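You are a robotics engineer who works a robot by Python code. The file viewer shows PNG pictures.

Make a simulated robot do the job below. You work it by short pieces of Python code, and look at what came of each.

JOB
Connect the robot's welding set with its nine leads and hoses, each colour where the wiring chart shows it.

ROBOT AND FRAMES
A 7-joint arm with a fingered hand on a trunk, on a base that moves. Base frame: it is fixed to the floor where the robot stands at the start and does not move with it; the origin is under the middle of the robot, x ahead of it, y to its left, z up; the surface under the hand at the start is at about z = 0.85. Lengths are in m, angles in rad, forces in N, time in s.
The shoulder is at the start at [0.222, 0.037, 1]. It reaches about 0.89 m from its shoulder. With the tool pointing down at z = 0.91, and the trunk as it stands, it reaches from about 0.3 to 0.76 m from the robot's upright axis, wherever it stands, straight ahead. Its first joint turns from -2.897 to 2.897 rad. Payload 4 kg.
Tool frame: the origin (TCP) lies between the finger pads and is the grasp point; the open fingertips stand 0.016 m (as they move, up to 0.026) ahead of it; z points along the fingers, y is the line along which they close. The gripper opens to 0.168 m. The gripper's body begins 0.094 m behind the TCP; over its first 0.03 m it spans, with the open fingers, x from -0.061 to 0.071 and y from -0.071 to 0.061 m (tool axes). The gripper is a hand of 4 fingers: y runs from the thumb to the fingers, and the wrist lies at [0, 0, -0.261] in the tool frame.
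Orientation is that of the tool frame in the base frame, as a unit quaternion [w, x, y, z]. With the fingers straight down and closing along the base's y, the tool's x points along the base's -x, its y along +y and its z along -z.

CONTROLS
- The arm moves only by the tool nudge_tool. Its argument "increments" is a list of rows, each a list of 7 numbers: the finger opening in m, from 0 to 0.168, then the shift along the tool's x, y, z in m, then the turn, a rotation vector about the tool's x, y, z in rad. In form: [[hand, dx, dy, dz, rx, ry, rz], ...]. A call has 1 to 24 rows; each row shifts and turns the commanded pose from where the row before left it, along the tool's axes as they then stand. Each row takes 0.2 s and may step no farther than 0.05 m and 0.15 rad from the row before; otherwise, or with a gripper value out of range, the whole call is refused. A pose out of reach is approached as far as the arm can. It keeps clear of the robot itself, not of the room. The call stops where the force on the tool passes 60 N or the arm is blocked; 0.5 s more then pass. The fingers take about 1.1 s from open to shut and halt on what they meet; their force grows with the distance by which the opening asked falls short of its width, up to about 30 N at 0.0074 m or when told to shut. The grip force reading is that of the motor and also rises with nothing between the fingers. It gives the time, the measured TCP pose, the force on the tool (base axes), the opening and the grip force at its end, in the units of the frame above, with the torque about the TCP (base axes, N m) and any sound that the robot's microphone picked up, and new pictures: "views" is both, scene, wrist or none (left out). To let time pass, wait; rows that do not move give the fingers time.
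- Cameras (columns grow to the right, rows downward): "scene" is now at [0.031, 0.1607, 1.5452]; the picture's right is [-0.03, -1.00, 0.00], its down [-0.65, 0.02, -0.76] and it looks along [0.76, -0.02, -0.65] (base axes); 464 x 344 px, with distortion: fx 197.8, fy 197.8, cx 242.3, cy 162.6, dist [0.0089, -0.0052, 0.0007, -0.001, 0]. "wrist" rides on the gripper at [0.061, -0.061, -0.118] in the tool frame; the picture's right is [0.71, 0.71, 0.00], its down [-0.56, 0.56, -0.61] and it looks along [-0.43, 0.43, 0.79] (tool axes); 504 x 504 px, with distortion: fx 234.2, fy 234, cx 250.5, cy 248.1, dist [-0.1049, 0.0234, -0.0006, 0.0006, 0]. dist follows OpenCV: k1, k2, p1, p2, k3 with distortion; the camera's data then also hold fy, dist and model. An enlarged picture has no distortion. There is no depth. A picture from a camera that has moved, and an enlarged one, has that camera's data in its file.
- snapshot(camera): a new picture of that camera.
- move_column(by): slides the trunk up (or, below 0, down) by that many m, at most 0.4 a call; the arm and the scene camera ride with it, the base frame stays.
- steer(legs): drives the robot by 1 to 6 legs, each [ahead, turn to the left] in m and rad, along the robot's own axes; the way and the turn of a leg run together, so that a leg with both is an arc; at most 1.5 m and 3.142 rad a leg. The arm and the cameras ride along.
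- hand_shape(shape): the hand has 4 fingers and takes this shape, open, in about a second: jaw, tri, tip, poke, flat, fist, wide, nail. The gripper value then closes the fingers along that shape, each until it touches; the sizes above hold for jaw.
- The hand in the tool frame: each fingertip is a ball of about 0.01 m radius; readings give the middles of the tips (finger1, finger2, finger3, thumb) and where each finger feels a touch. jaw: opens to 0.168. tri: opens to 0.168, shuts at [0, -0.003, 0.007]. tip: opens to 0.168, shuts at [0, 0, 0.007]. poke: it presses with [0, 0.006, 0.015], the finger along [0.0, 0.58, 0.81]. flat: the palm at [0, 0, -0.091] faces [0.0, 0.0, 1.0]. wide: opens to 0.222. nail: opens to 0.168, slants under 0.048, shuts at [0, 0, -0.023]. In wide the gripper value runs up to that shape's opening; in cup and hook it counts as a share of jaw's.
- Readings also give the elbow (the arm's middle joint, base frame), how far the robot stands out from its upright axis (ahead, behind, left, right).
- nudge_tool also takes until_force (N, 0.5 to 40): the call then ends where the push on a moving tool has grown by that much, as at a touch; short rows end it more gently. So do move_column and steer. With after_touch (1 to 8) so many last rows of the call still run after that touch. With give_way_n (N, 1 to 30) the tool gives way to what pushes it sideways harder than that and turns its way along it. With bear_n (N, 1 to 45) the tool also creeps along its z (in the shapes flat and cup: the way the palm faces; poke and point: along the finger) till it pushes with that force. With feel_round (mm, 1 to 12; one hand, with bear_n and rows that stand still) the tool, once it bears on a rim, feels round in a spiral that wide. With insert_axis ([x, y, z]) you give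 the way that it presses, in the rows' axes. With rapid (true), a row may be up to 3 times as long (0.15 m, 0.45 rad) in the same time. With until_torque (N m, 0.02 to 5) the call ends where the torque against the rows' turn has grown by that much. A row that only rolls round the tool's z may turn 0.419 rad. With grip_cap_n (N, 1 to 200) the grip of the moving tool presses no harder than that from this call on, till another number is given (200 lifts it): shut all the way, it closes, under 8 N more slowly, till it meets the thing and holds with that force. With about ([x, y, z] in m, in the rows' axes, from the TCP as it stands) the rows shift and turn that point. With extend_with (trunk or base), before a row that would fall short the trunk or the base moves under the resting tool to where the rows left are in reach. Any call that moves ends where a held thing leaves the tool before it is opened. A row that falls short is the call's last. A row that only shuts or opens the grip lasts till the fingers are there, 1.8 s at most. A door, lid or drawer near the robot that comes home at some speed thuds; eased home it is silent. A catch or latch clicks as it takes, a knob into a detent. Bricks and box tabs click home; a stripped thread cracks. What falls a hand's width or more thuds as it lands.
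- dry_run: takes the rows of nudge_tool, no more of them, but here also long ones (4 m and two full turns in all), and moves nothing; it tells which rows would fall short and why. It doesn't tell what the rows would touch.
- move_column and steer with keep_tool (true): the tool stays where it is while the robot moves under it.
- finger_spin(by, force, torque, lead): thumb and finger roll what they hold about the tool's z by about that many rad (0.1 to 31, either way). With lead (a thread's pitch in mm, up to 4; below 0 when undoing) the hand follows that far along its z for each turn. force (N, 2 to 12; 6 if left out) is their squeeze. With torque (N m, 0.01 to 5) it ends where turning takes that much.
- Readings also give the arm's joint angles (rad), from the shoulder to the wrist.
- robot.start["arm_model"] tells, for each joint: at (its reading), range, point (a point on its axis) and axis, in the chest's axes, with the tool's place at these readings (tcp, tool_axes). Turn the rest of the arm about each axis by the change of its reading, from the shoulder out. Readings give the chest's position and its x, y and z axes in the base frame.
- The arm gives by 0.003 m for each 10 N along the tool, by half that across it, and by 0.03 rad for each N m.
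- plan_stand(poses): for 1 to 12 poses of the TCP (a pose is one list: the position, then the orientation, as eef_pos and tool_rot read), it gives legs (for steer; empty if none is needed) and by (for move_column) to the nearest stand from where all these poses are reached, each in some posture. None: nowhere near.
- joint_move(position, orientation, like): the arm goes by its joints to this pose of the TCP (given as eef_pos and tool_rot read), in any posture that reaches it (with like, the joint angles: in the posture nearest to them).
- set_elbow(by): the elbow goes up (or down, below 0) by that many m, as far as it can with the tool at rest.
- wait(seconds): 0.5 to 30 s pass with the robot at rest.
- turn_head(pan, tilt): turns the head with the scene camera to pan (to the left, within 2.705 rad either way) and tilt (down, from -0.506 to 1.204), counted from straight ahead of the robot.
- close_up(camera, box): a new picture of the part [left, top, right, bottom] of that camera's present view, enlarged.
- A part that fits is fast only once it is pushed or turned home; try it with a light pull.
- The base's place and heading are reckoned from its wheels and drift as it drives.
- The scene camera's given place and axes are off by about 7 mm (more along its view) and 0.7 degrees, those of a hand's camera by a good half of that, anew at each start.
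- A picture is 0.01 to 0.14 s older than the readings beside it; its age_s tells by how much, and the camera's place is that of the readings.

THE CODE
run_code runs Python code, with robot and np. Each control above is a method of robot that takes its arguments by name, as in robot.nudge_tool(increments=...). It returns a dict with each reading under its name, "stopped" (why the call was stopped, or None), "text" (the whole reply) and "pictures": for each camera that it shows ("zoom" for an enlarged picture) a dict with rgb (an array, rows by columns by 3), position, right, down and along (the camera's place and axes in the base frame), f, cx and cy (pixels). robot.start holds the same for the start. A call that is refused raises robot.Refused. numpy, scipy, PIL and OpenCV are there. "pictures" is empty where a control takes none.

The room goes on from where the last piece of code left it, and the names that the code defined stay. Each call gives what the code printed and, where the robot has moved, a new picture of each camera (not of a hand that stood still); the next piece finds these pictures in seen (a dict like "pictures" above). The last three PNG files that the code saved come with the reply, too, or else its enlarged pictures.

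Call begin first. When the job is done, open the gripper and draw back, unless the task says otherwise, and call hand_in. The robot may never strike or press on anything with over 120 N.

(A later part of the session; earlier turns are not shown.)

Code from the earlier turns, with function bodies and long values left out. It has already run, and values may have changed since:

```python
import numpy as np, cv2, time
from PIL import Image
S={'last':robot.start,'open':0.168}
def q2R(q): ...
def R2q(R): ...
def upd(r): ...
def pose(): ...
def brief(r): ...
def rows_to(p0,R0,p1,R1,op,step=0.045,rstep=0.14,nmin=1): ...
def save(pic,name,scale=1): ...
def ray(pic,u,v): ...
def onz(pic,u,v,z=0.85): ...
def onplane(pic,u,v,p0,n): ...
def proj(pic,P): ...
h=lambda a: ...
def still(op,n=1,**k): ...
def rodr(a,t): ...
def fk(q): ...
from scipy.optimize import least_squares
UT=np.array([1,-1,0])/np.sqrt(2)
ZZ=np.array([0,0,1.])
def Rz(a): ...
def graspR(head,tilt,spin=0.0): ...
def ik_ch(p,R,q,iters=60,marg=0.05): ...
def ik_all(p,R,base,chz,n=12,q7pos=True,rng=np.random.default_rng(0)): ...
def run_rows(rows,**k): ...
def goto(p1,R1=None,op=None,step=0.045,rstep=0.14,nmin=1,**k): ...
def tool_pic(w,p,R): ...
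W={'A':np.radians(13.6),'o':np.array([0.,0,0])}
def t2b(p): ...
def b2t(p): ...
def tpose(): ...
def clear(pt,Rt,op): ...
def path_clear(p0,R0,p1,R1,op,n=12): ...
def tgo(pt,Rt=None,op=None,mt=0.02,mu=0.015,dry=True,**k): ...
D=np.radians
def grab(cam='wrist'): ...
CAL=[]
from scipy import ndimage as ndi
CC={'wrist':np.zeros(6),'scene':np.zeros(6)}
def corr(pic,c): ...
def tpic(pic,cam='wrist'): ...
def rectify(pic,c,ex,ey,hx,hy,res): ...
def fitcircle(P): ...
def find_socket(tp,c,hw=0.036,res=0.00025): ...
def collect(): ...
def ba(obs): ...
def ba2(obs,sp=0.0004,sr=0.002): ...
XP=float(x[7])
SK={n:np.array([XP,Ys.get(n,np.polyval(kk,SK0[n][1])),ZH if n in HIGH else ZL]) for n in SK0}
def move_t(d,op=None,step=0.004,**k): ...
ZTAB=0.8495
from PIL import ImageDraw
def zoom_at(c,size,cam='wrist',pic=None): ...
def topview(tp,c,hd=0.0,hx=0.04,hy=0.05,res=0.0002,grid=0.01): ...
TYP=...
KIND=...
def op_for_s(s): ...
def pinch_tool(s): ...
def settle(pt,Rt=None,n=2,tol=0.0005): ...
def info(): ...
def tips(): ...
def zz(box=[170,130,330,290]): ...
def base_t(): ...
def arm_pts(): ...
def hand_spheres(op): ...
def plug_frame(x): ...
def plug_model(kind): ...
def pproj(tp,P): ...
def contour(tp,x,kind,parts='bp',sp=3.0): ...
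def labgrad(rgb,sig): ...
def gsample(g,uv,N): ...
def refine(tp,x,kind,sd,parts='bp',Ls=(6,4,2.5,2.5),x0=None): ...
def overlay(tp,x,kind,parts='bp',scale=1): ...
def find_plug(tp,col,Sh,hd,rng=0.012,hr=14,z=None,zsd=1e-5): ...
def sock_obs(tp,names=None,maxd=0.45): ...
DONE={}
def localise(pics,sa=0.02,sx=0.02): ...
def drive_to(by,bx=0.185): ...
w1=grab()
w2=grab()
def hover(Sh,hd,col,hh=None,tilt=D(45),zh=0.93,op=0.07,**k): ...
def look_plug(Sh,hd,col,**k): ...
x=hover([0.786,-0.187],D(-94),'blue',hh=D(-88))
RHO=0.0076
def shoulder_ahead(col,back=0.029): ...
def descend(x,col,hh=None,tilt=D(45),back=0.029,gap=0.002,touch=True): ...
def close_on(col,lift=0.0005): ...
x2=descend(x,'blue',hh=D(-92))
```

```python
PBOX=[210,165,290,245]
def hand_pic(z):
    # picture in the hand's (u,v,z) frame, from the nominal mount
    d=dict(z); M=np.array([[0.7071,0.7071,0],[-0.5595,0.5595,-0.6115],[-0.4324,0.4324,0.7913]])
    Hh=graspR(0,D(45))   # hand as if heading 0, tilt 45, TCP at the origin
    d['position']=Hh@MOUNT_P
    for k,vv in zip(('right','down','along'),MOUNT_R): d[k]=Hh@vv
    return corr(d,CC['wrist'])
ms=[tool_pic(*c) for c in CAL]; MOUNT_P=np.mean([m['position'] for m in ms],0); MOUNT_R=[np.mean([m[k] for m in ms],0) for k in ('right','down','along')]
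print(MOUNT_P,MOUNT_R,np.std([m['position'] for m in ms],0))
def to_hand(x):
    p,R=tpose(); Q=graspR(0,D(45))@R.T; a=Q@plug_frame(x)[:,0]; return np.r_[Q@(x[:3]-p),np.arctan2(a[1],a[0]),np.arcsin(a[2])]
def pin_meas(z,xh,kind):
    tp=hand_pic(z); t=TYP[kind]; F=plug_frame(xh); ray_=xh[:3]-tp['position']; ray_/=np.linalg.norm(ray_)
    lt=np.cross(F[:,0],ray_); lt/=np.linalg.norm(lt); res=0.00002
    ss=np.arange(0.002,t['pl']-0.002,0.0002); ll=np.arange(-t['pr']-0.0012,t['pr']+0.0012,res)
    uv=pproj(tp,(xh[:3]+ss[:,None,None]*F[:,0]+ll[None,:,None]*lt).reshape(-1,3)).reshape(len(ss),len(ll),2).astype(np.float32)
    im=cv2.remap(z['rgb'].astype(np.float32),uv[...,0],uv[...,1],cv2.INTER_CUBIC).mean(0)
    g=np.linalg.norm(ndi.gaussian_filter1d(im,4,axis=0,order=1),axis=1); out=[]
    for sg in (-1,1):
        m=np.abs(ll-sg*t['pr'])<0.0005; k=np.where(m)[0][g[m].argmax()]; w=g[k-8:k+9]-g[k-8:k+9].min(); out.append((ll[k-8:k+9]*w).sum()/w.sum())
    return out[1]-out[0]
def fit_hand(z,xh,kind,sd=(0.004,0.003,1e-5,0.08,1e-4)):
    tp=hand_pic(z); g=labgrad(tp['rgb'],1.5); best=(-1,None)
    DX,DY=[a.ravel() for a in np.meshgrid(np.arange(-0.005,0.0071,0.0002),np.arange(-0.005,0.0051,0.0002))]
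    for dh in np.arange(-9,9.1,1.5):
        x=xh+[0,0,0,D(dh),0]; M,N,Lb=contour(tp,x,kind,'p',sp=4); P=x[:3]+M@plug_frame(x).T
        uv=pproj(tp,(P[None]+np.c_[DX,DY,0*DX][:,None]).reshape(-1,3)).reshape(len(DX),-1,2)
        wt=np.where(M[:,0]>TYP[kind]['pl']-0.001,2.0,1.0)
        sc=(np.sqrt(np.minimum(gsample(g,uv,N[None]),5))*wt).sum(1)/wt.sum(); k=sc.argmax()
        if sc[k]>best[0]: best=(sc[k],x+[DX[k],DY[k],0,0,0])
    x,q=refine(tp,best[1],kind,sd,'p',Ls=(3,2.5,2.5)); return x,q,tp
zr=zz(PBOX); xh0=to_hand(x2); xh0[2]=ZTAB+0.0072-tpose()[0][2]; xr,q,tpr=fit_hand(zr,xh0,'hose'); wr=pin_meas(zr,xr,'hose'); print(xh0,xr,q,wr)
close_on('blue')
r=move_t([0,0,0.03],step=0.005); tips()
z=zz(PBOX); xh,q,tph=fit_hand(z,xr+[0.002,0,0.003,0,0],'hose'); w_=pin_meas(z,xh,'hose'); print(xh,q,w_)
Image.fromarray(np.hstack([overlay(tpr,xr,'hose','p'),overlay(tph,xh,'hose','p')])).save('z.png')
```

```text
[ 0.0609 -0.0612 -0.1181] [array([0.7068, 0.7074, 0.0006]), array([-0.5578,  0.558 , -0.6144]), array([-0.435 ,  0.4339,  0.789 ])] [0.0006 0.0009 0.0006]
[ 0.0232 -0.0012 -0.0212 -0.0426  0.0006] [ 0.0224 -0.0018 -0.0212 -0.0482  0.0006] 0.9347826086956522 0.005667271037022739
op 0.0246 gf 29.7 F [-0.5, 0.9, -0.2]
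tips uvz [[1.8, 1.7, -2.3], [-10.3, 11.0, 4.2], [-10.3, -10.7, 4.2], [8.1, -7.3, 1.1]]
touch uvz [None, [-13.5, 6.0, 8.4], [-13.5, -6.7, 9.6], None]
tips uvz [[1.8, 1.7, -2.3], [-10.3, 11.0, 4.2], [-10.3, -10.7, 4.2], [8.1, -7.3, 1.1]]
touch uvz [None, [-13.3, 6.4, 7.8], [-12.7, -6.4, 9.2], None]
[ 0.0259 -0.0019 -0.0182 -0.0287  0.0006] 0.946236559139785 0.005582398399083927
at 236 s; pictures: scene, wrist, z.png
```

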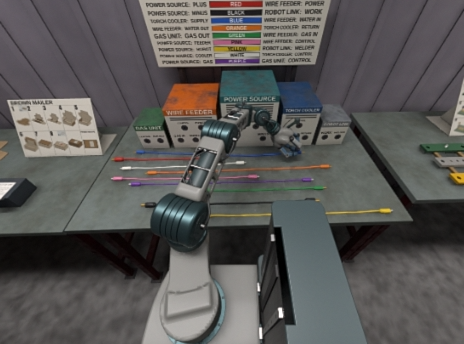

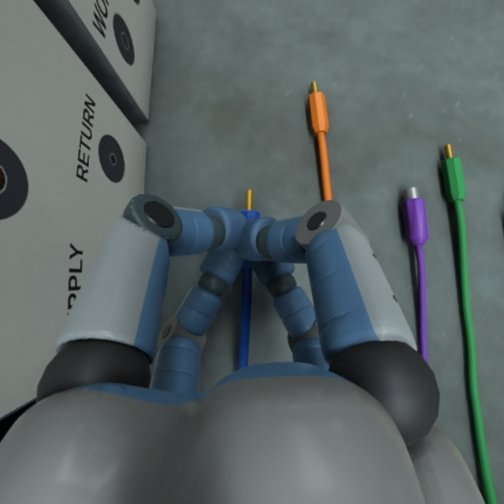

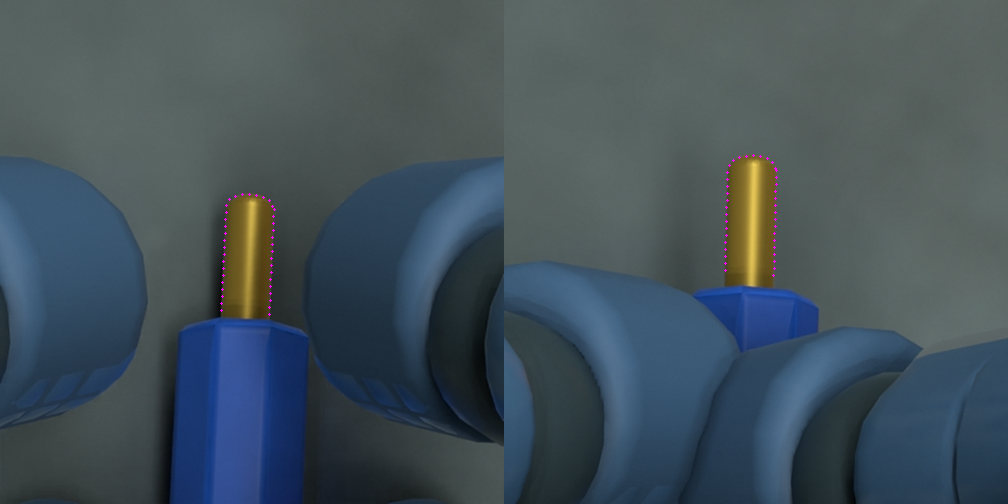

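```python
def from_hand(xh):
    p,R=tpose(); Q=R@graspR(0,D(45)).T; a=Q@plug_frame(xh)[:,0]; return np.r_[p+Q@xh[:3],np.arctan2(a[1],a[0]),np.arcsin(a[2])]
def scene_cal(boxes_at,upd_cc=True):
    zs=[zoom_at(c,0.42,'scene') for c in boxes_at]
    for it in range(2):
        ob=[sock_obs(tpic(z,'scene'),maxd=2) for z in zs]; c0=CC['scene'].copy()
        def res(x):
            CC['scene']=x; out=[x/([0.007,0.007,0.01]+[0.012]*3)]
            for z,o in zip(zs,ob):
                tp=tpic(z,'scene'); out+=[(proj(tp,SK[n])[0]-uv)/0.3 for n,uv in o.items()]
            return np.concatenate(out)
        s=least_squares(res,c0,loss='soft_l1'); CC['scene']=s.x
    print('scene cal',s.x,[list(o) for o in ob],'rms',np.sqrt((res(s.x)[6:]**2).mean())*0.3)
scene_cal([[XP,0.42,0.94],[XP,0.1,0.94],[XP,-0.25,0.94]])
xw=from_hand(xh); z=zoom_at(xw[:3],0.12,'scene'); tp=tpic(z,'scene'); print(tp['f'])
Image.fromarray(overlay(tp,xw,'hose','bp',2)).save('z.png')
```

```text
scene cal [-0.0031  0.0001 -0.0186 -0.0033  0.0047  0.0067] [['G_CTRL', 'G_OUT', 'W_CTRL', 'W_GAS', 'W_WIN'], ['W_WIN', 'P_MINUS'], ['P_MINUS', 'T_RET', 'R_WORK', 'R_WELD']] rms 0.1730899037940177
1720.3
at 242 s; pictures: z.png
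```

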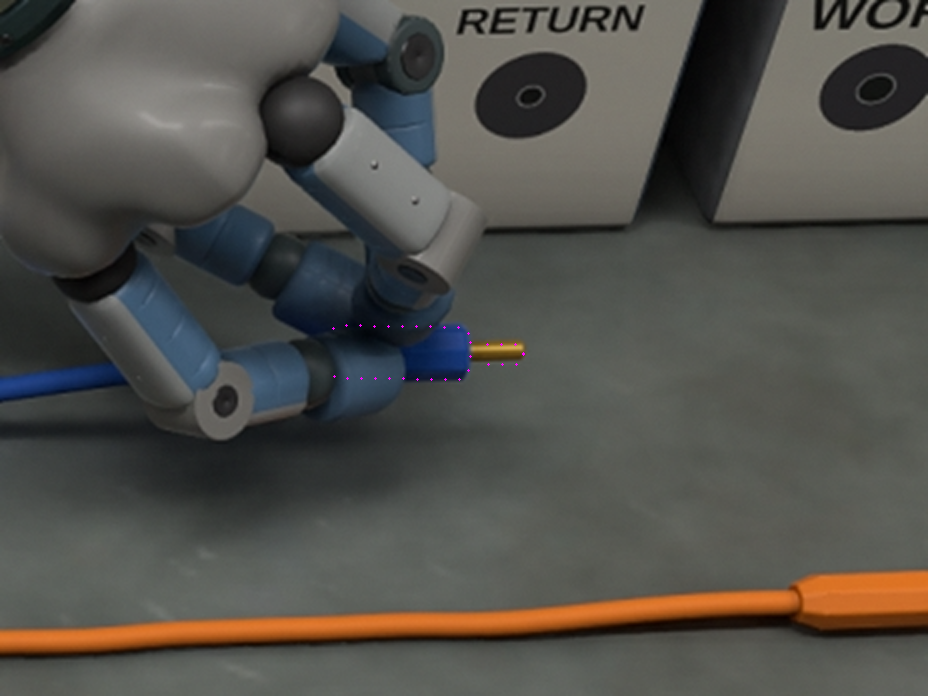

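```python
XH=xh.copy(); XH[2]=-0.0176
def tmap(y0=-0.54,y1=0.76,x0=0.43,x1=0.90,res=0.0009,z=None,name='map.png'):
    z=ZTAB+0.006 if z is None else z
    base=grab('scene'); c=[(x0+x1)/2,(y0+y1)/2,z]; hx=(y1-y0)/2; hy=(x1-x0)/2
    out,G=rectify(tpic(base,'scene'),c,[0,-1,0],[-1,0,0],hx,hy,res)
    n=int(np.ceil((y1-y0)/0.45)); ed=np.linspace(y0,y1,n+1)
    for a,b in zip(ed[:-1],ed[1:]):
        uv=proj(tpic(base,'scene'),np.array([[x,y,z] for x in (x0,x1) for y in (a,b)]))
        box=[max(0,uv[:,0].min()-2),max(0,uv[:,1].min()-2),min(464,uv[:,0].max()+2),min(344,uv[:,1].max()+2)]
        if box[2]-box[0]<10: continue
        zp=robot.close_up(camera='scene',box=[int(v) for v in box])['pictures']['zoom']
        im,_=rectify(tpic(zp,'scene'),c,[0,-1,0],[-1,0,0],hx,hy,res); m=(G[...,1]>=a)&(G[...,1]<=b)&~((im[...,1]<20)&(im[...,0]>230)&(im[...,2]>230)); out[m]=im[m]
    im=Image.fromarray(np.clip(out*1.25,0,255).astype(np.uint8)); d=ImageDraw.Draw(im,'RGBA')
    for y in np.arange(np.ceil(y0*10),y1*10)/10:
        xx=(y1-y)/res; d.line([xx,0,xx,im.height],fill=(255,255,0,50)); d.text((xx+2,im.height-14),f'{y:.1f}',fill=(255,255,0,255))
    for x in np.arange(np.ceil(x0*10),x1*10)/10:
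        yy=(x1-x)/res; d.line([0,yy,im.width,yy],fill=(255,255,0,50)); d.text((2,yy+2),f'{x:.1f}',fill=(255,255,0,255))
    im.save(name)
r=tgo([0.77,-0.15,1.0],graspR(D(-80),D(45)),step=0.02); info()
r=tgo([0.68,-0.13,1.15],graspR(D(-65),D(45)),step=0.02,rstep=0.06); info(); tips()
tmap()
```

```text
tcp [ 0.7706 -0.1497  0.9993] F [0.2241 0.9746 0.    ] op 0.0246 gf 29.9 q [1.164, 0.852, 0.787, 1.105, 0.737, 0.567, 2.658]
tcp [ 0.6796 -0.1292  1.1526] F [-0.0975  0.0224 -0.5   ] op 0.0246 gf 29.7 q [1.047, 1.204, 0.262, 1.375, 0.405, 0.724, 2.389]
tips uvz [[1.8, 1.7, -2.3], [-10.3, 11.0, 4.2], [-10.3, -10.7, 4.2], [8.1, -7.3, 1.1]]
touch uvz [None, [-13.0, 6.6, 8.6], [-13.9, -6.6, 10.1], None]
at 252 s; pictures: scene, wrist, map.png
```

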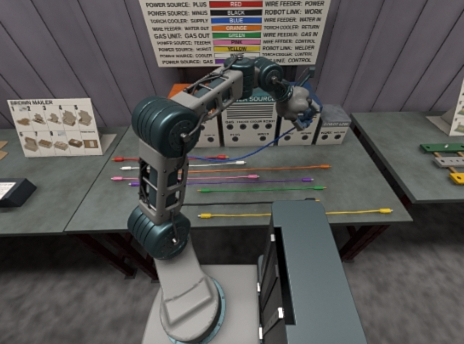

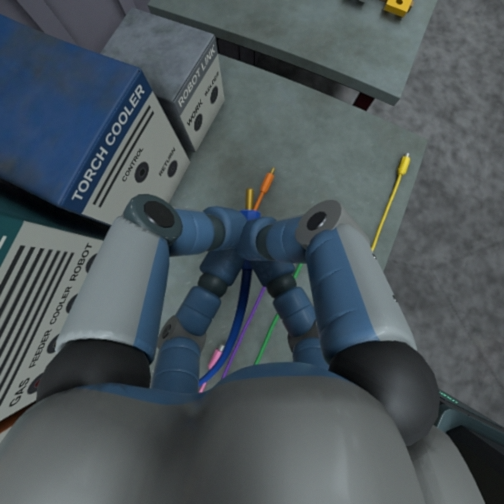

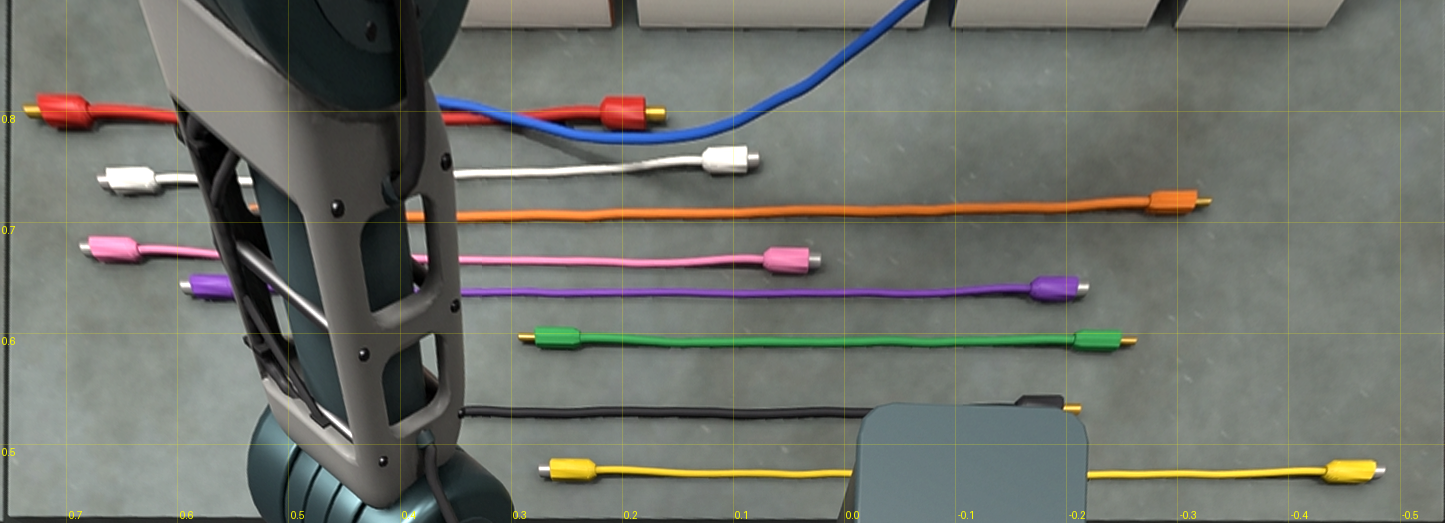

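```python
r=tgo([0.62,-0.08,1.2],graspR(D(-65),D(40)),step=0.02,rstep=0.06); info()
r=upd(robot.steer(legs=[[0,0.024],[0.2,0]],keep_tool=True)); print(r['stopped'],base_t()); info()
tmap(y0=-0.1)
```

```text
tcp [ 0.6212 -0.0811  1.2013] F [-0.382  -0.3226 -0.4   ] op 0.0246 gf 30.3 q [1.021, 1.251, 0.077, 1.384, 0.468, 0.974, 2.279]
None [0.1844 0.3662 1.573 ]
tcp [ 0.6222 -0.0843  1.2009] F [ 0.1199  0.075  -0.5   ] op 0.0246 gf 30.1 q [1.587, 1.012, 0.436, 0.89, 0.147, 1.122, 2.307]
at 263 s; pictures: scene, wrist, map.png
```

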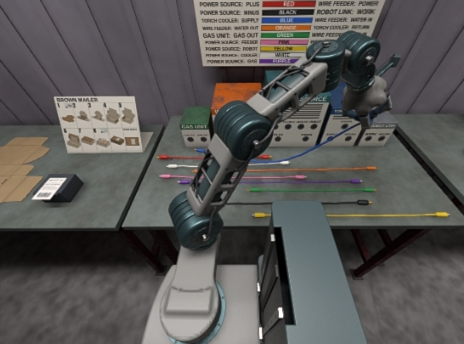

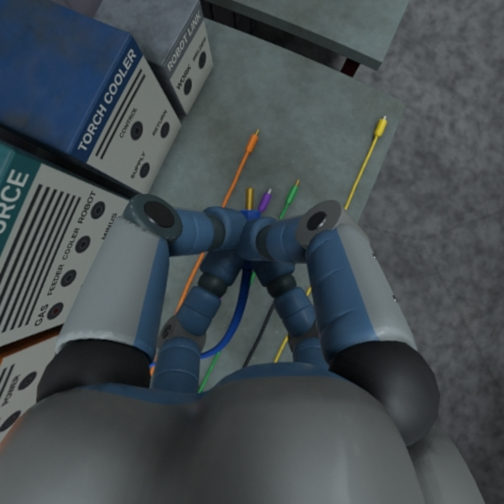

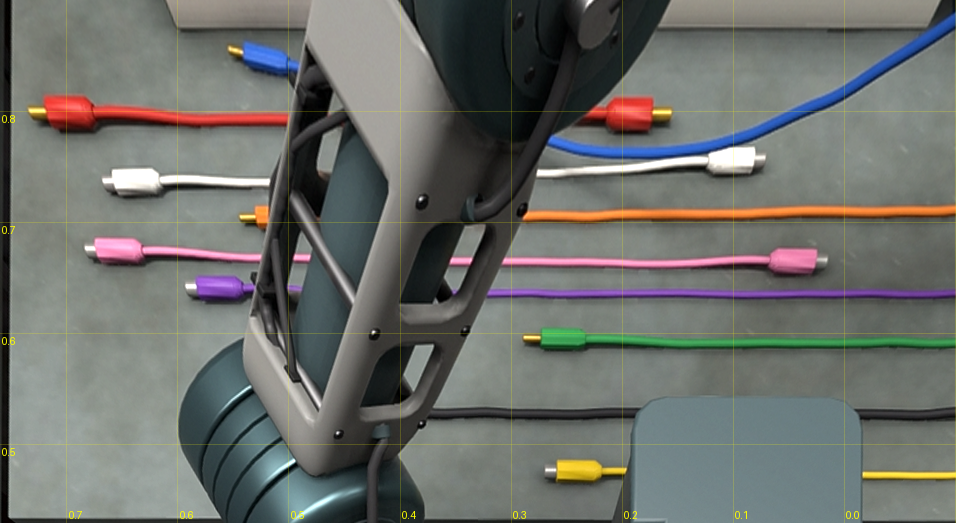

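```python
r=tgo([0.58,0.02,1.30],graspR(D(-55),D(70)),step=0.02,rstep=0.06); info()
r=upd(robot.steer(legs=[[0.18,0]],keep_tool=True)); print(r['stopped'],base_t()); info()
r=tgo([0.50,0.08,1.40],graspR(D(-50),D(80)),step=0.02,rstep=0.06); info(); print(arm_pts()[0])
```

```text
tcp [0.5807 0.0191 1.2997] F [ 0.2621  0.2476 -0.6   ] op 0.0246 gf 30.0 q [1.175, 1.676, -0.106, 1.632, -0.321, 0.391, 2.374]
None [0.1842 0.544  1.578 ]
tcp [0.5808 0.019  1.3001] F [ 0.3898 -0.0896 -0.6   ] op 0.0246 gf 29.6 q [1.63, 1.36, 0.316, 1.108, -0.483, 0.48, 2.431]
tcp [0.4995 0.0782 1.4013] F [-0.3148 -0.0302 -0.5   ] op 0.0246 gf 30.1 q [1.778, 1.614, 0.096, 1.159, -1.018, 0.346, 2.627]
[[0.1806 0.6048 0.9165]
 [0.3431 0.5711 0.9964]
 [0.3431 0.5711 1.0762]
 [0.3283 0.5121 1.3338]
 [0.2818 0.3279 1.4338]
 [0.3343 0.2761 1.4459]
 [0.3788 0.2234 1.4341]]
at 275 s; pictures: scene, wrist
```

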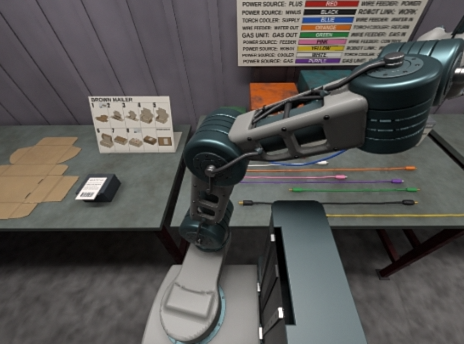

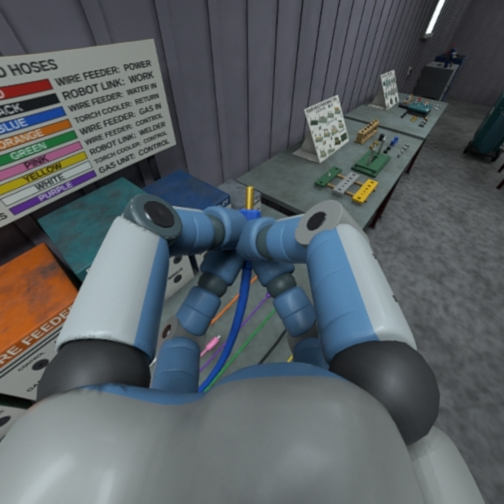

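```python
r=tgo([0.56,-0.0,1.28],graspR(D(-55),D(68)),step=0.02,rstep=0.06); info()
r=tgo([0.60,-0.04,1.15],graspR(D(-55),D(50)),step=0.02,rstep=0.06); info()
tmap(y0=-0.1)
```

```text
tcp [0.5581 0.0022 1.2789] F [-0.2476  0.2621  0.2   ] op 0.0246 gf 30.1 q [1.689, 1.361, 0.339, 1.117, -0.546, 0.49, 2.419]
tcp [ 0.6018 -0.0425  1.1478] F [-0.2095 -0.4649 -0.2   ] op 0.0241 gf 30.0 q [1.843, 1.035, 0.609, 0.929, -0.354, 0.726, 2.375]
at 284 s; pictures: scene, wrist, map.png
```

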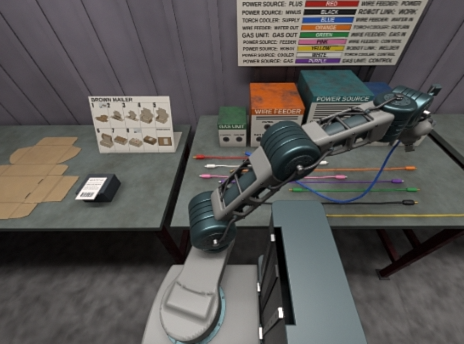

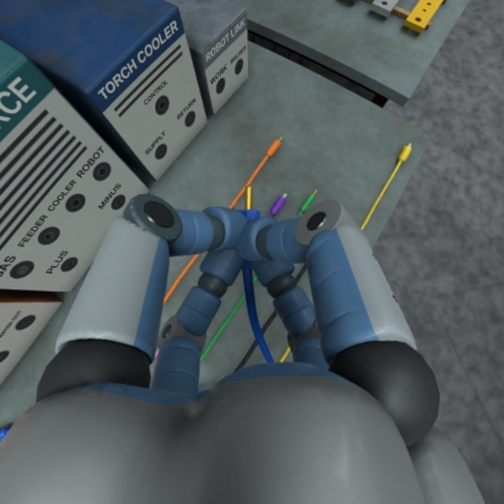

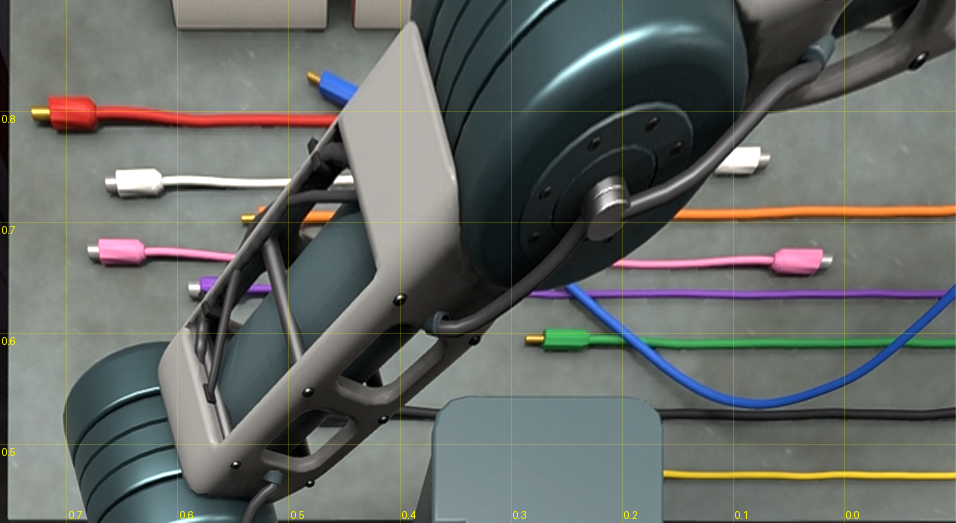

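```python
r=tgo([0.54,0.0,1.30],graspR(D(-55),D(70)),step=0.02,rstep=0.06)
r=tgo([0.455,0.01,1.40],graspR(D(-62),D(80)),step=0.015,rstep=0.06); info(); print(arm_pts()[0][3:6])
r=tgo([0.56,-0.02,1.26],graspR(D(-55),D(66)),step=0.02,rstep=0.06)
r=tgo([0.62,-0.04,1.15],graspR(D(-45),D(50)),step=0.02,rstep=0.06); info()
r=upd(robot.steer(legs=[[-0.45,0]],keep_tool=True)); print(r['stopped'],base_t()); info()
tmap(y0=-0.3)
```

```text
tcp [0.4552 0.0089 1.4006] F [-0.382  -0.3226 -1.1   ] op 0.0241 gf 30.0 q [1.859, 1.468, 0.157, 1.093, -0.742, 0.424, 2.569]
[[0.326  0.4828 1.3297]
 [0.2917 0.2965 1.4305]
 [0.3319 0.2359 1.4479]]
tcp [ 0.6215 -0.0405  1.1493] F [0.3148 0.0302 0.3   ] op 0.0241 gf 30.5 q [1.979, 0.939, 0.672, 0.827, -0.604, 0.756, 2.414]
None [0.1855 0.1021 1.579 ]
tcp [ 0.6233 -0.0273  1.1483] F [ 0.1266  0.997  -0.7   ] op 0.0241 gf 29.7 q [0.738, 1.602, -0.253, 2.037, 0.007, 0.483, 2.363]
at 312 s; pictures: scene, wrist, map.png
```

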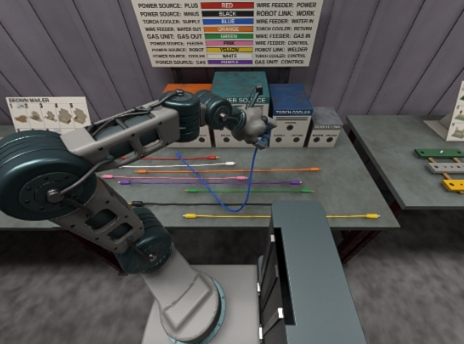

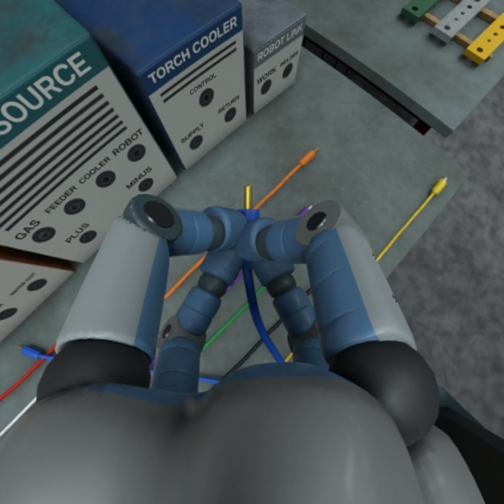

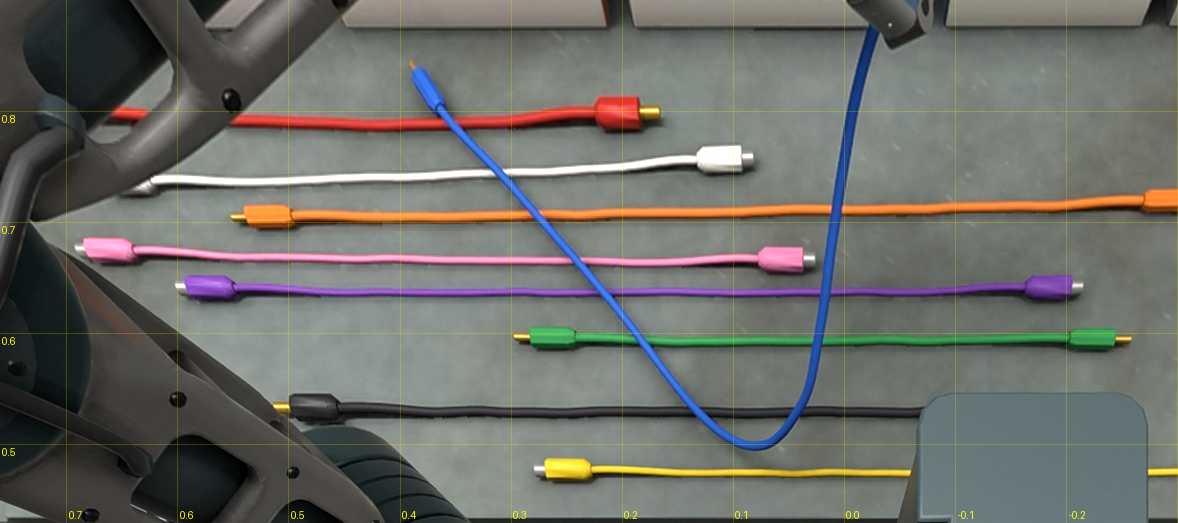

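```python
H45=graspR(0,D(45))
def hand_for(tip,xh,kind,hd=0.0,pitch=0.0,roll=0.0):
    F=plug_frame(xh); Q=plug_frame(np.array([0,0,0,hd,pitch]))@rodr(np.array([1.,0,0]),roll)@F.T
    return np.array(tip)-Q@(xh[:3]+F[:,0]*TYP[kind]['pl']), Q@H45
def see_socket(name,kind,show=True):
    global XH
    w=grab(); z=zz(PBOX); XH2,q,tph=fit_hand(z,XH,kind)
    if q>0.5: XH=XH2
    zs=zoom_at(SK[name],0.06,pic=w); tp=tpic(zs); b=find_socket(tp,SK[name],hw=0.026,res=0.0002*1.25)
    if b is None: b=find_socket(tpic(w),SK[name]); tp=tpic(w)
    # pin tip in the table frame through the same picture pose
    hp=hand_pic(zs); M1=np.stack([tp[k] for k in ('right','down','along')],1); M0=np.stack([hp[k] for k in ('right','down','along')],1); Q=M1@M0.T
    F=plug_frame(XH); tip=tp['position']+Q@(XH[:3]+F[:,0]*TYP[kind]['pl']-hp['position']); a=Q@F[:,0]
    if b is None: print('no ring'); c=SK[name]
    else:
        # slide along the ray to the known socket height
        ry=b[0]-tp['position']; c=tp['position']+ry*(SK[name][2]-tp['position'][2])/ry[2]
    print('fit',round(q,2),'XH',XH,'| ring r',None if b is None else round(b[1]*np.linalg.norm(c-tp['position'])/np.linalg.norm(ry),5),'sock-map',(c-SK[name])*1000,'sock-tip mm',(c-tip)*1000,'yaw,pitch',np.degrees([np.arctan2(a[1],a[0]),np.arcsin(a[2])]).round(1))
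    if show: Image.fromarray(np.hstack([overlay(tph,XH,kind,'p'),zs['rgb']])).save('z.png')
    return c-tip,a
r=tgo([0.70,-0.10,1.08],graspR(D(-15),D(45)),step=0.02,rstep=0.08); r=upd(robot.wait(seconds=0.5)); localise([grab()])
pt,Rt=hand_for(SK['T_SUP']-[0.06,0,-0.03],XH,'hose'); r=tgo(pt,Rt,step=0.02,rstep=0.08)
pt,Rt=hand_for(SK['T_SUP']-[0.03,0,0],XH,'hose'); r=tgo(pt,Rt,step=0.02); settle(pt,Rt); r=upd(robot.wait(seconds=0.5)); localise([grab()],sa=0.003,sx=0.003)
d,a=see_socket('T_SUP','hose'); info()
```

```text
localise [['P_FEEDER', 'P_COOLER', 'P_ROBOT', 'P_PLUS', 'P_MINUS', 'T_CTRL', 'T_SUP', 'T_RET', 'R_WORK']] dA deg 0.17 dxy [0.0014 0.0048] cost 6.7 base [0.1847 0.0995 1.5759]
localise [['P_MINUS', 'T_CTRL', 'T_SUP', 'T_RET']] dA deg -0.02 dxy [ 0.0004 -0.0015] cost 0.6 base [0.1842 0.1008 1.5763]
fit 0.55 XH [ 0.0291 -0.0015 -0.0176 -0.0185  0.0006] | ring r 0.01617 sock-map [ 0.1122 -0.2506  0.    ] sock-tip mm [27.5011 -0.6374 -0.4902] yaw,pitch [0.4 0.1]
tcp [ 0.8044 -0.1347  0.9226] F [ 0.8992 -0.1067  0.1   ] op 0.0241 gf 29.8 q [1.332, 1.25, 0.756, 1.482, -0.7, 0.337, 1.761]
at 328 s; pictures: scene, wrist, z.png
```

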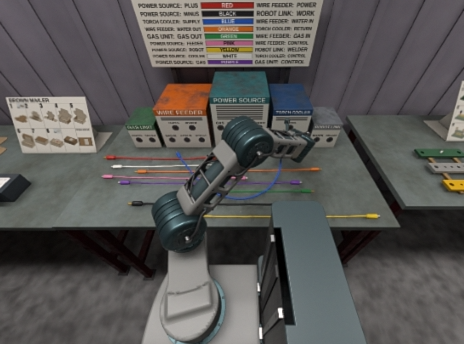

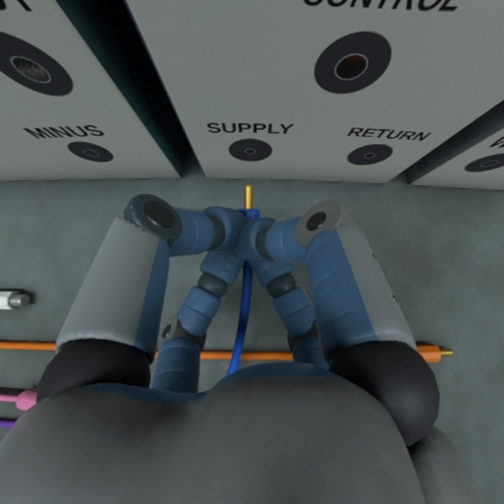

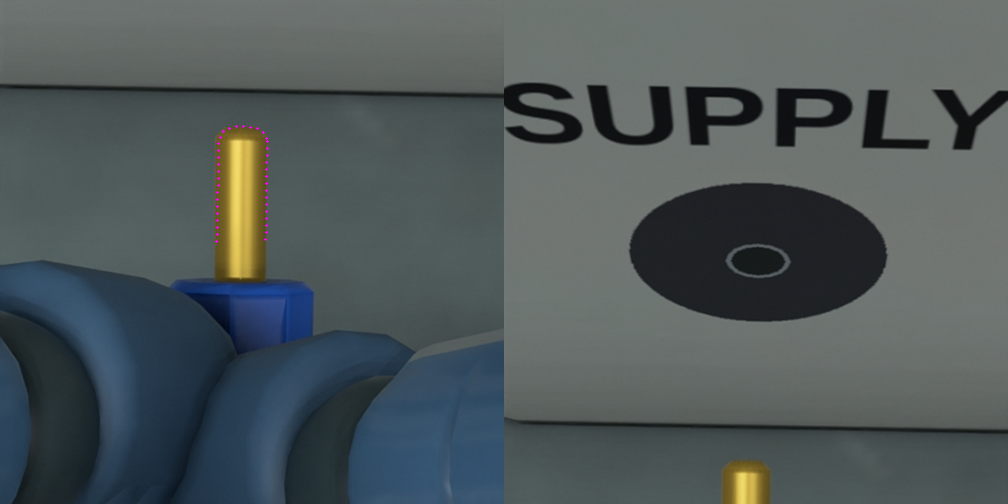

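```python
def pivot_hand():
    t=[np.array(t) for t in S['last']['touch'][1:3] if isinstance(t,(list,tuple))]
    return H45@np.mean(t,0)
print(pivot_hand())
def posed(piv,L,phi,y,yaw):
    return np.array([piv[0]+L*np.cos(phi),y,piv[2]+L*np.sin(phi),yaw,phi])
PIV=np.array([-0.0029,0,-0.0181]); z=zz(PBOX); tph_old=tph; tpn=hand_pic(z)
def wire(tp,x,kind,sc=2):
    im=cv2.resize(np.ascontiguousarray(tp['rgb']),None,fx=sc,fy=sc,interpolation=cv2.INTER_CUBIC); body,pin=plug_model(kind); F=plug_frame(x)
    for ring in (body[0:8],body[8:16],pin[0:32],pin[32:64]):
        uv=((pproj(tp,x[:3]+ring@F.T)+0.5)*sc-0.5); n=len(ring)
        for i in range(n):
            if ring[i,2]+ring[(i+1)%n,2]>-1e-4: cv2.line(im,tuple((uv[i]*16).astype(int)),tuple((uv[(i+1)%n]*16).astype(int)),(255,0,255),1,cv2.LINE_AA,4)
    return im
ims=[]
for phi in (8,14,20,26):
    x0=posed(PIV,0.0288,D(phi),XH[1],XH[3]); x,q=refine(tpn,x0,'hose',[0.004,0.003,1e-5,0.08,1e-4],'p',Ls=(10,5,3,2.5))
    print(phi,x,round(q,2),'L',(x[0]-PIV[0])/np.cos(D(phi)),'w',pin_meas(z,x,'hose')); ims.append(wire(tpn,x,'hose')[220:700,310:660])
ims.append(wire(tph_old if False else hand_pic(zr),xr,'hose')[320:800,310:660])
Image.fromarray(np.hstack(ims)).save('z.png')
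```

```text
[-0.0014 -0.     -0.0179]
8 [ 0.0257 -0.0014 -0.0141 -0.0186  0.1396] 0.91 L 0.02888942835700376 w 0.0056982443831183754
14 [ 0.0258 -0.0015 -0.0111 -0.0169  0.2443] 0.97 L 0.029567791928899283 w 0.0055724626630430565
20 [ 0.0246 -0.0015 -0.0083 -0.0184  0.3491] 0.52 L 0.029274088778366916 w 0.005437721408351881
26 [ 0.0235 -0.0014 -0.0055 -0.0193  0.4538] 0.53 L 0.029338124377070507 w 0.005307618162921296
at 330 s; pictures: z.png
```

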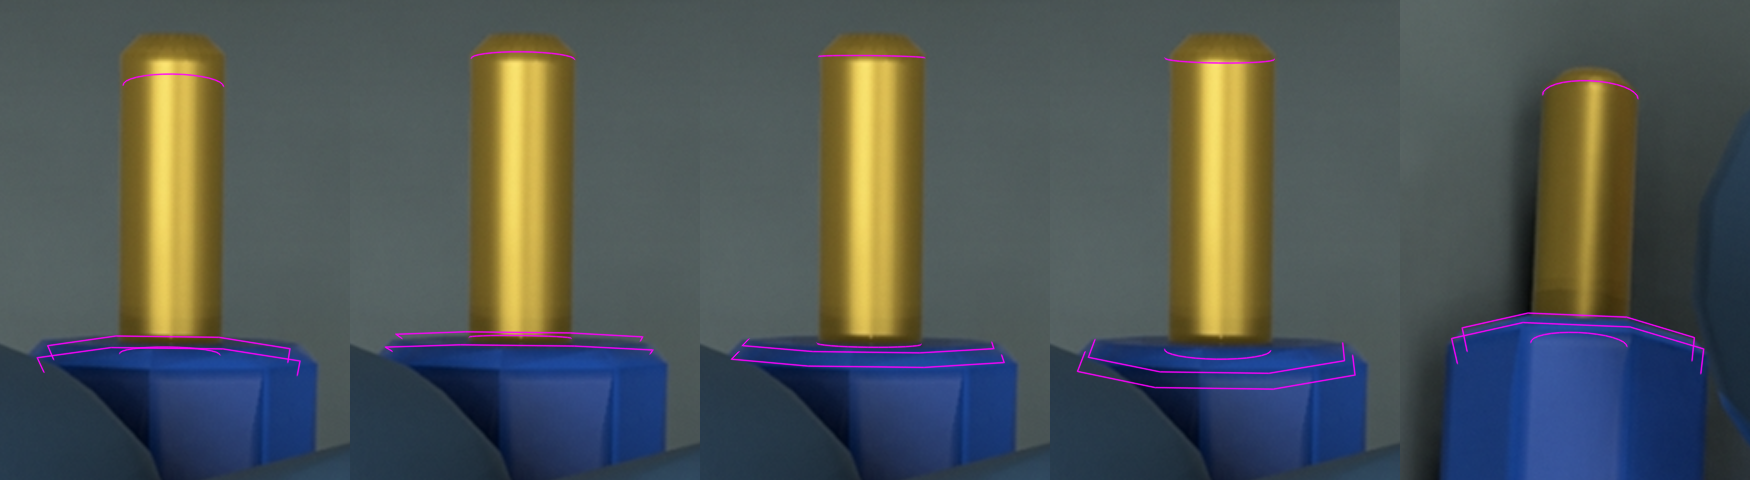

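```python
def set_down(col,xy,hd=0.0):
    Rt=graspR(hd,D(45)); Rp=TYP[KIND[col]]['R']
    tgo([xy[0],xy[1],ZTAB+0.045],Rt,mt=0.003,step=0.015)
    r=move_t([0,0,-0.022],step=0.002,until_force=2.5); print('z',tpose()[0][2]); tips()
    move_t([0,0,0.001]); op=op_for_s(Rp+RHO+0.002); r=still(op,2); S['open']=op; tips()
set_down('blue',[0.795,-0.138]); info()
z=zz([190,150,310,300]); tp=tpic(z); xg=from_hand(np.array([0.023,-0.001,-0.021,0,0])); x=find_plug(tp,'blue',xg[:2],xg[3],rng=0.008); print(to_hand(x))
Image.fromarray(overlay(tp,x,'hose')).save('z.png')
```

```text
STOPPED stopped in row 10: the force on the tool changed by as much as was asked; the commanded pose now lies on the row's line, as far along as the tool got
z 0.8784
tips uvz [[1.8, 1.7, -2.3], [-10.3, 11.0, 4.2], [-10.3, -10.7, 4.2], [8.1, -7.3, 1.1]]
touch uvz [None, [-12.9, 6.6, 10.8], [-13.4, -5.8, 11.5], None]
tips uvz [[16.8, 17.3, 6.6], [-18.0, 18.2, 7.5], [-17.7, -18.4, 6.5], [17.1, -17.7, 6.5]]
touch uvz [None, [-20.9, 12.7, 14.4], None, None]
tcp [ 0.7939 -0.1395  0.8798] F [-0.2267 -0.974   0.6   ] op 0.0317 gf 0.0 q [1.319, 1.278, 0.834, 1.518, -0.674, 0.246, 1.688]
blue shoulder [ 0.8206 -0.1446  0.8567] head [-5.9 -0. ] fit 0.63
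[ 0.0266 -0.0052 -0.0231 -0.1076 -0.0017]
at 339 s; pictures: scene, wrist, z.png
```

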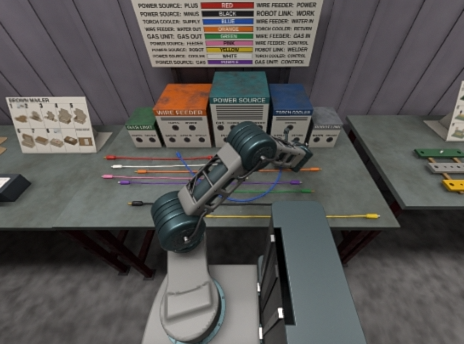

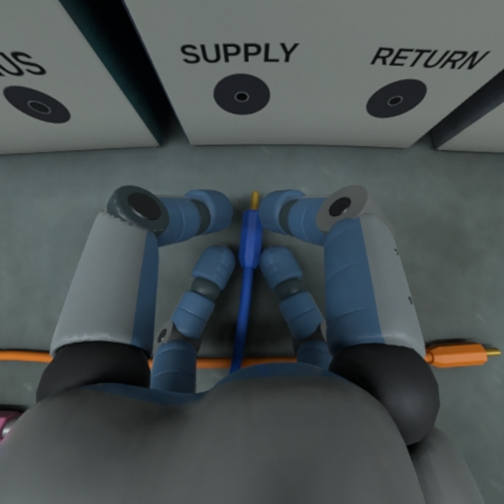

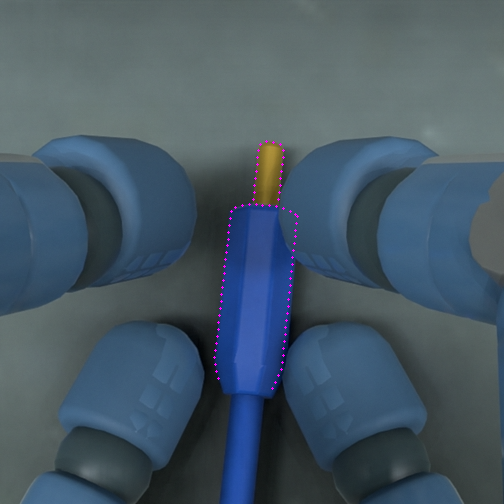

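```python
def regrip(x,col,back=0.029):
    Rp=TYP[KIND[col]]['R']; s=Rp+RHO; a=np.array([np.cos(x[3]),np.sin(x[3]),0]); Rt=graspR(x[3],D(45))
    pt=x[:3]-a*back-Rt@(-(s+0.0025)*UT+0.0102*ZZ); pt[2]=ZTAB+0.012-(Rt@pinch_tool(s+0.002))[2]+0.002
    goto(t2b(pt),Rz(W['A'])@Rt,step=0.003,rstep=0.03); settle(pt,Rt)
    move_t([0,0,-0.006],step=0.001,until_force=2.5)
def grip_and_ref(col,lift=0.02):
    global XH,REF
    kind=KIND[col]; Rp=TYP[kind]['R']
    close_on(col); move_t([0,0,lift],step=0.005)
    z=zz(PBOX); x0=np.array([shoulder_ahead(col)+0.002,-0.0015,-0.0176-(Rp-0.0072)*0.4,0,0]); XH,q,tph=fit_hand(z,x0,kind)
    REF=dict(z=z,x=XH.copy(),w=pin_meas(z,XH,kind)); print('in hand',XH,round(q,2),'w',REF['w'],'pivot',pivot_hand()); return tph
regrip(x,'blue'); tph=grip_and_ref('blue'); im0=wire(tph,XH,'hose')[200:700,300:700]
pt,Rt=hand_for(SK['T_SUP']-[0.018,0,0],XH,'hose'); r=tgo(pt,Rt,step=0.01,mu=0.005); settle(pt,Rt)
d,a=see_socket('T_SUP','hose',show=False); z=zz(PBOX); print(pin_meas(z,XH,'hose'))
Image.fromarray(np.hstack([im0,wire(hand_pic(z),XH,'hose')[200:700,300:700]])).save('z.png')
```

```text
STOPPED stopped in row 5: the force on the tool changed by as much as was asked; the commanded pose now lies on the row's line, as far along as the tool got
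op 0.0211 gf 29.6 F [-0.2, 0.6, -0.3]
tips uvz [[4.9, 4.5, 0.1], [-13.6, 13.4, 5.5], [-13.2, -14.1, 5.7], [7.0, -6.6, 2.2]]
touch uvz [None, [-14.3, 7.8, 5.8], [-13.0, -6.8, 6.3], None]
in hand [ 0.0262 -0.001  -0.0176 -0.0124 -0.    ] 0.92 w 0.00548053543121038 pivot [-0.0046  0.0001 -0.0136]
fit 0.9 XH [ 0.0262 -0.0011 -0.0176 -0.0113 -0.    ] | ring r 0.01617 sock-map [-1.3442  1.026   0.    ] sock-tip mm [16.8028  0.0581 -0.3654] yaw,pitch [ 0.1 -0. ]
0.005463323394165982
at 364 s; pictures: scene, wrist, z.png
```

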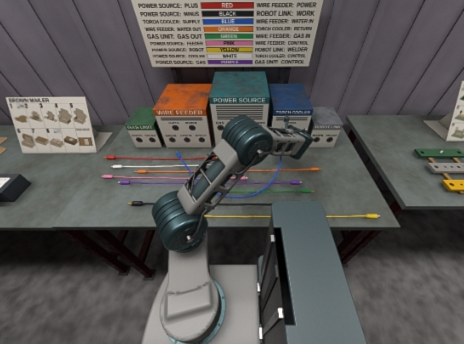

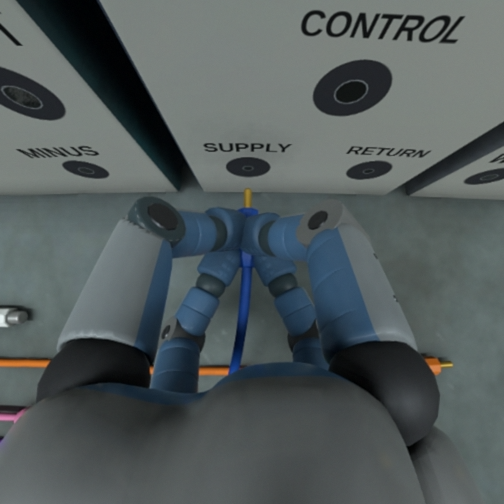

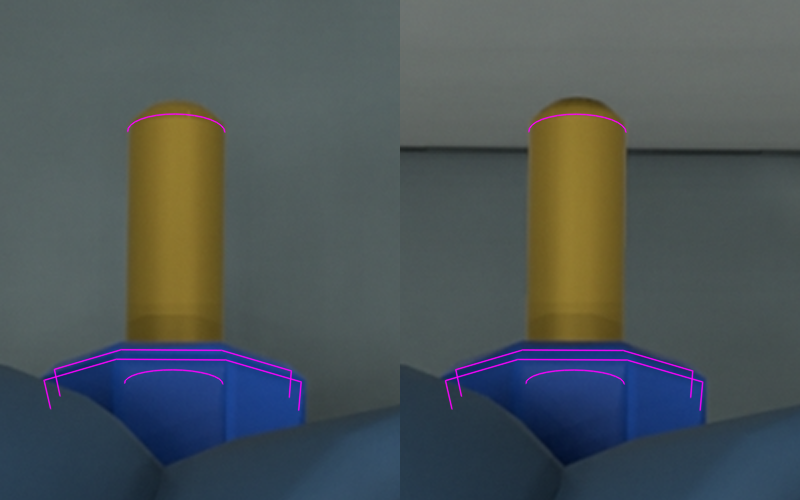

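```python
XH[2]=-0.0193; XH[4]=D(-2)
z=zz(PBOX); XH,q,tph=fit_hand(z,XH,'hose'); print(XH,q,pin_meas(z,XH,'hose'))
pt,Rt=hand_for(SK['T_SUP']-[0.012,0,0],XH,'hose'); r=tgo(pt,Rt,step=0.01,mu=0.005,dry=False)
d,a=see_socket('T_SUP','hose',show=False)
r=move_t([d[0]-0.003,d[1],d[2]],step=0.003); info()
z1_=zz(PBOX)
r=move_t([0.008,0,0],step=0.001,until_force=2.0); info(); tips()
z2_=zz(PBOX); Image.fromarray(np.hstack([z1_['rgb'],z2_['rgb']])).save('z.png')
```

```text
[ 0.0272 -0.001  -0.0193 -0.014  -0.0349] 0.898876404494382 0.0055388833376654855
fit 0.92 XH [ 0.0272 -0.001  -0.0193 -0.0142 -0.0349] | ring r 0.01614 sock-map [-0.5028  0.6016  0.    ] sock-tip mm [12.9921  1.5803 -0.9448] yaw,pitch [-0.3 -0.1]
tcp [ 0.8296 -0.1346  0.9229] F [ 0.4056  0.419  -0.1   ] op 0.0211 gf 30.5 q [1.351, 1.187, 0.792, 1.431, -0.681, 0.297, 1.81]
STOPPED stopped in row 7: the force on the tool changed by as much as was asked; the commanded pose now lies on the row's line, as far along as the tool got
tcp [ 0.8337 -0.135   0.9241] F [-1.2141  0.0773 -0.3   ] op 0.0211 gf 29.9 q [1.354, 1.173, 0.798, 1.419, -0.677, 0.298, 1.819]
tips uvz [[4.9, 4.5, 0.1], [-13.6, 13.4, 5.5], [-13.0, -12.7, 6.5], [7.0, -6.6, 2.2]]
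touch uvz [None, [-13.7, 7.4, 5.9], [-12.1, -7.3, 5.8], None]
at 375 s; pictures: scene, wrist, z.png
```

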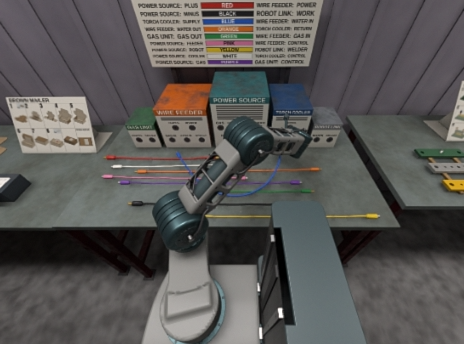

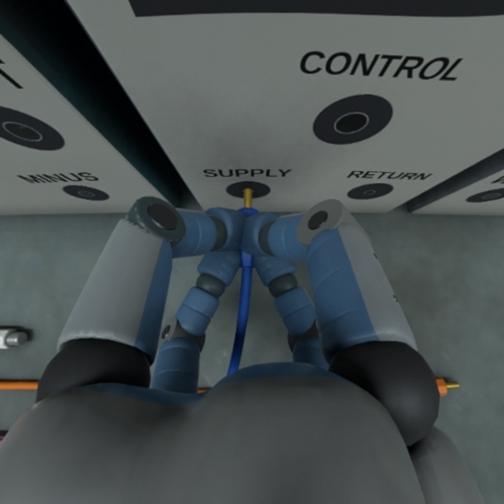

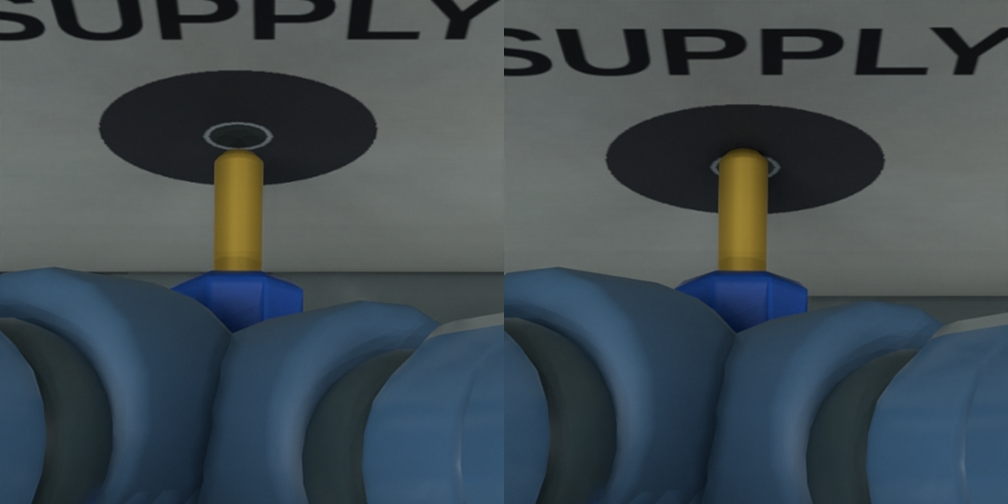

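```python
RDISC=0.016; FACE=0.0005
def disc_fit(z,c0=None):
    # socket centre in the hand frame (heading 0, tilt 45), from the dark disc's outline
    tp=hand_pic(z); p,R=tpose(); Q=H45@R.T; ex,ey,ez=Q.T[0],Q.T[1],Q.T[2]
    c=Q@(c0-p); g=ndi.gaussian_filter(z['rgb'].astype(float).mean(2),1.0)
    an=np.linspace(0,2*np.pi,180,endpoint=False); U=np.outer(np.cos(an),ey)+np.outer(np.sin(an),ez)
    keep=np.abs(np.cos(an))>0.45; keep|=np.sin(an)>0; U=U[keep]
    for Lm in (0.007,0.003,0.0015):
        rr=np.arange(RDISC-Lm,RDISC+Lm,0.00005); P=c+rr[None,:,None]*U[:,None]
        uv=pproj(tp,P.reshape(-1,3)).reshape(len(U),len(rr),2)
        pr=ndi.map_coordinates(g,[uv[...,1],uv[...,0]],order=1,mode='nearest'); gr=ndi.gaussian_filter1d(pr,5,axis=1,order=1); k=gr.argmax(1); i=np.arange(len(U))
        ok=gr[i,k]>0.4*np.median(gr[i,k]); E=uv[i,k][ok]
        Dr=((E[:,0]-tp['cx'])/tp['f'])[:,None]*tp['right']+((E[:,1]-tp['cy'])/tp['f'])[:,None]*tp['down']+tp['along']
        def res(cc):
            X=tp['position']+Dr*(((cc-tp['position'])@ex)/(Dr@ex))[:,None]; return (np.linalg.norm(X-cc,axis=1)-RDISC)/0.0001
        s=least_squares(res,c,loss='cauchy',x_scale=0.001); c=s.x
    return c,Q,(np.abs(res(c))<2).mean()
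def touch_meas(name,kind,z=None,contact=True):
    z=zz(PBOX) if z is None else z
    c,Q,qd=disc_fit(z,SK[name]); x,q,tp=fit_hand(z,XH,kind); F=plug_frame(x); tip=x[:3]+F[:,0]*TYP[kind]['pl']; ex=Q[:,0]
    d_model=Q.T@(c-FACE*ex-tip)
    ry=tip-tp['position']; tc=tp['position']+ry*((c-FACE*ex-tp['position'])@ex)/(ry@ex); d_c=Q.T@(c-FACE*ex-tc)
    p,R=tpose(); print('disc',round(qd,2),'sock-map',((p+Q.T@c-SK[name])*1000).round(1),'pinfit',round(q,2),'| hole-tip (model)',(d_model*1000).round(1),'(if touching)',(d_c*1000).round(1),'tip z in hand if touching',round(tc[2]*1000,1),'model',round(tip[2]*1000,1))
    return d_model,d_c,z,tc
dm,dc,z,tc=touch_meas('T_SUP','hose',z2_)
```

```text
disc 1.0 sock-map [-0.9  1.8  1.4] pinfit 0.96 | hole-tip (model) [-2.2 -0.2  1.2] (if touching) [ 0.  -0.1 -3.9] tip z in hand if touching -14.7 model -19.9
at 375 s; pictures: none, as the robot has not moved
```

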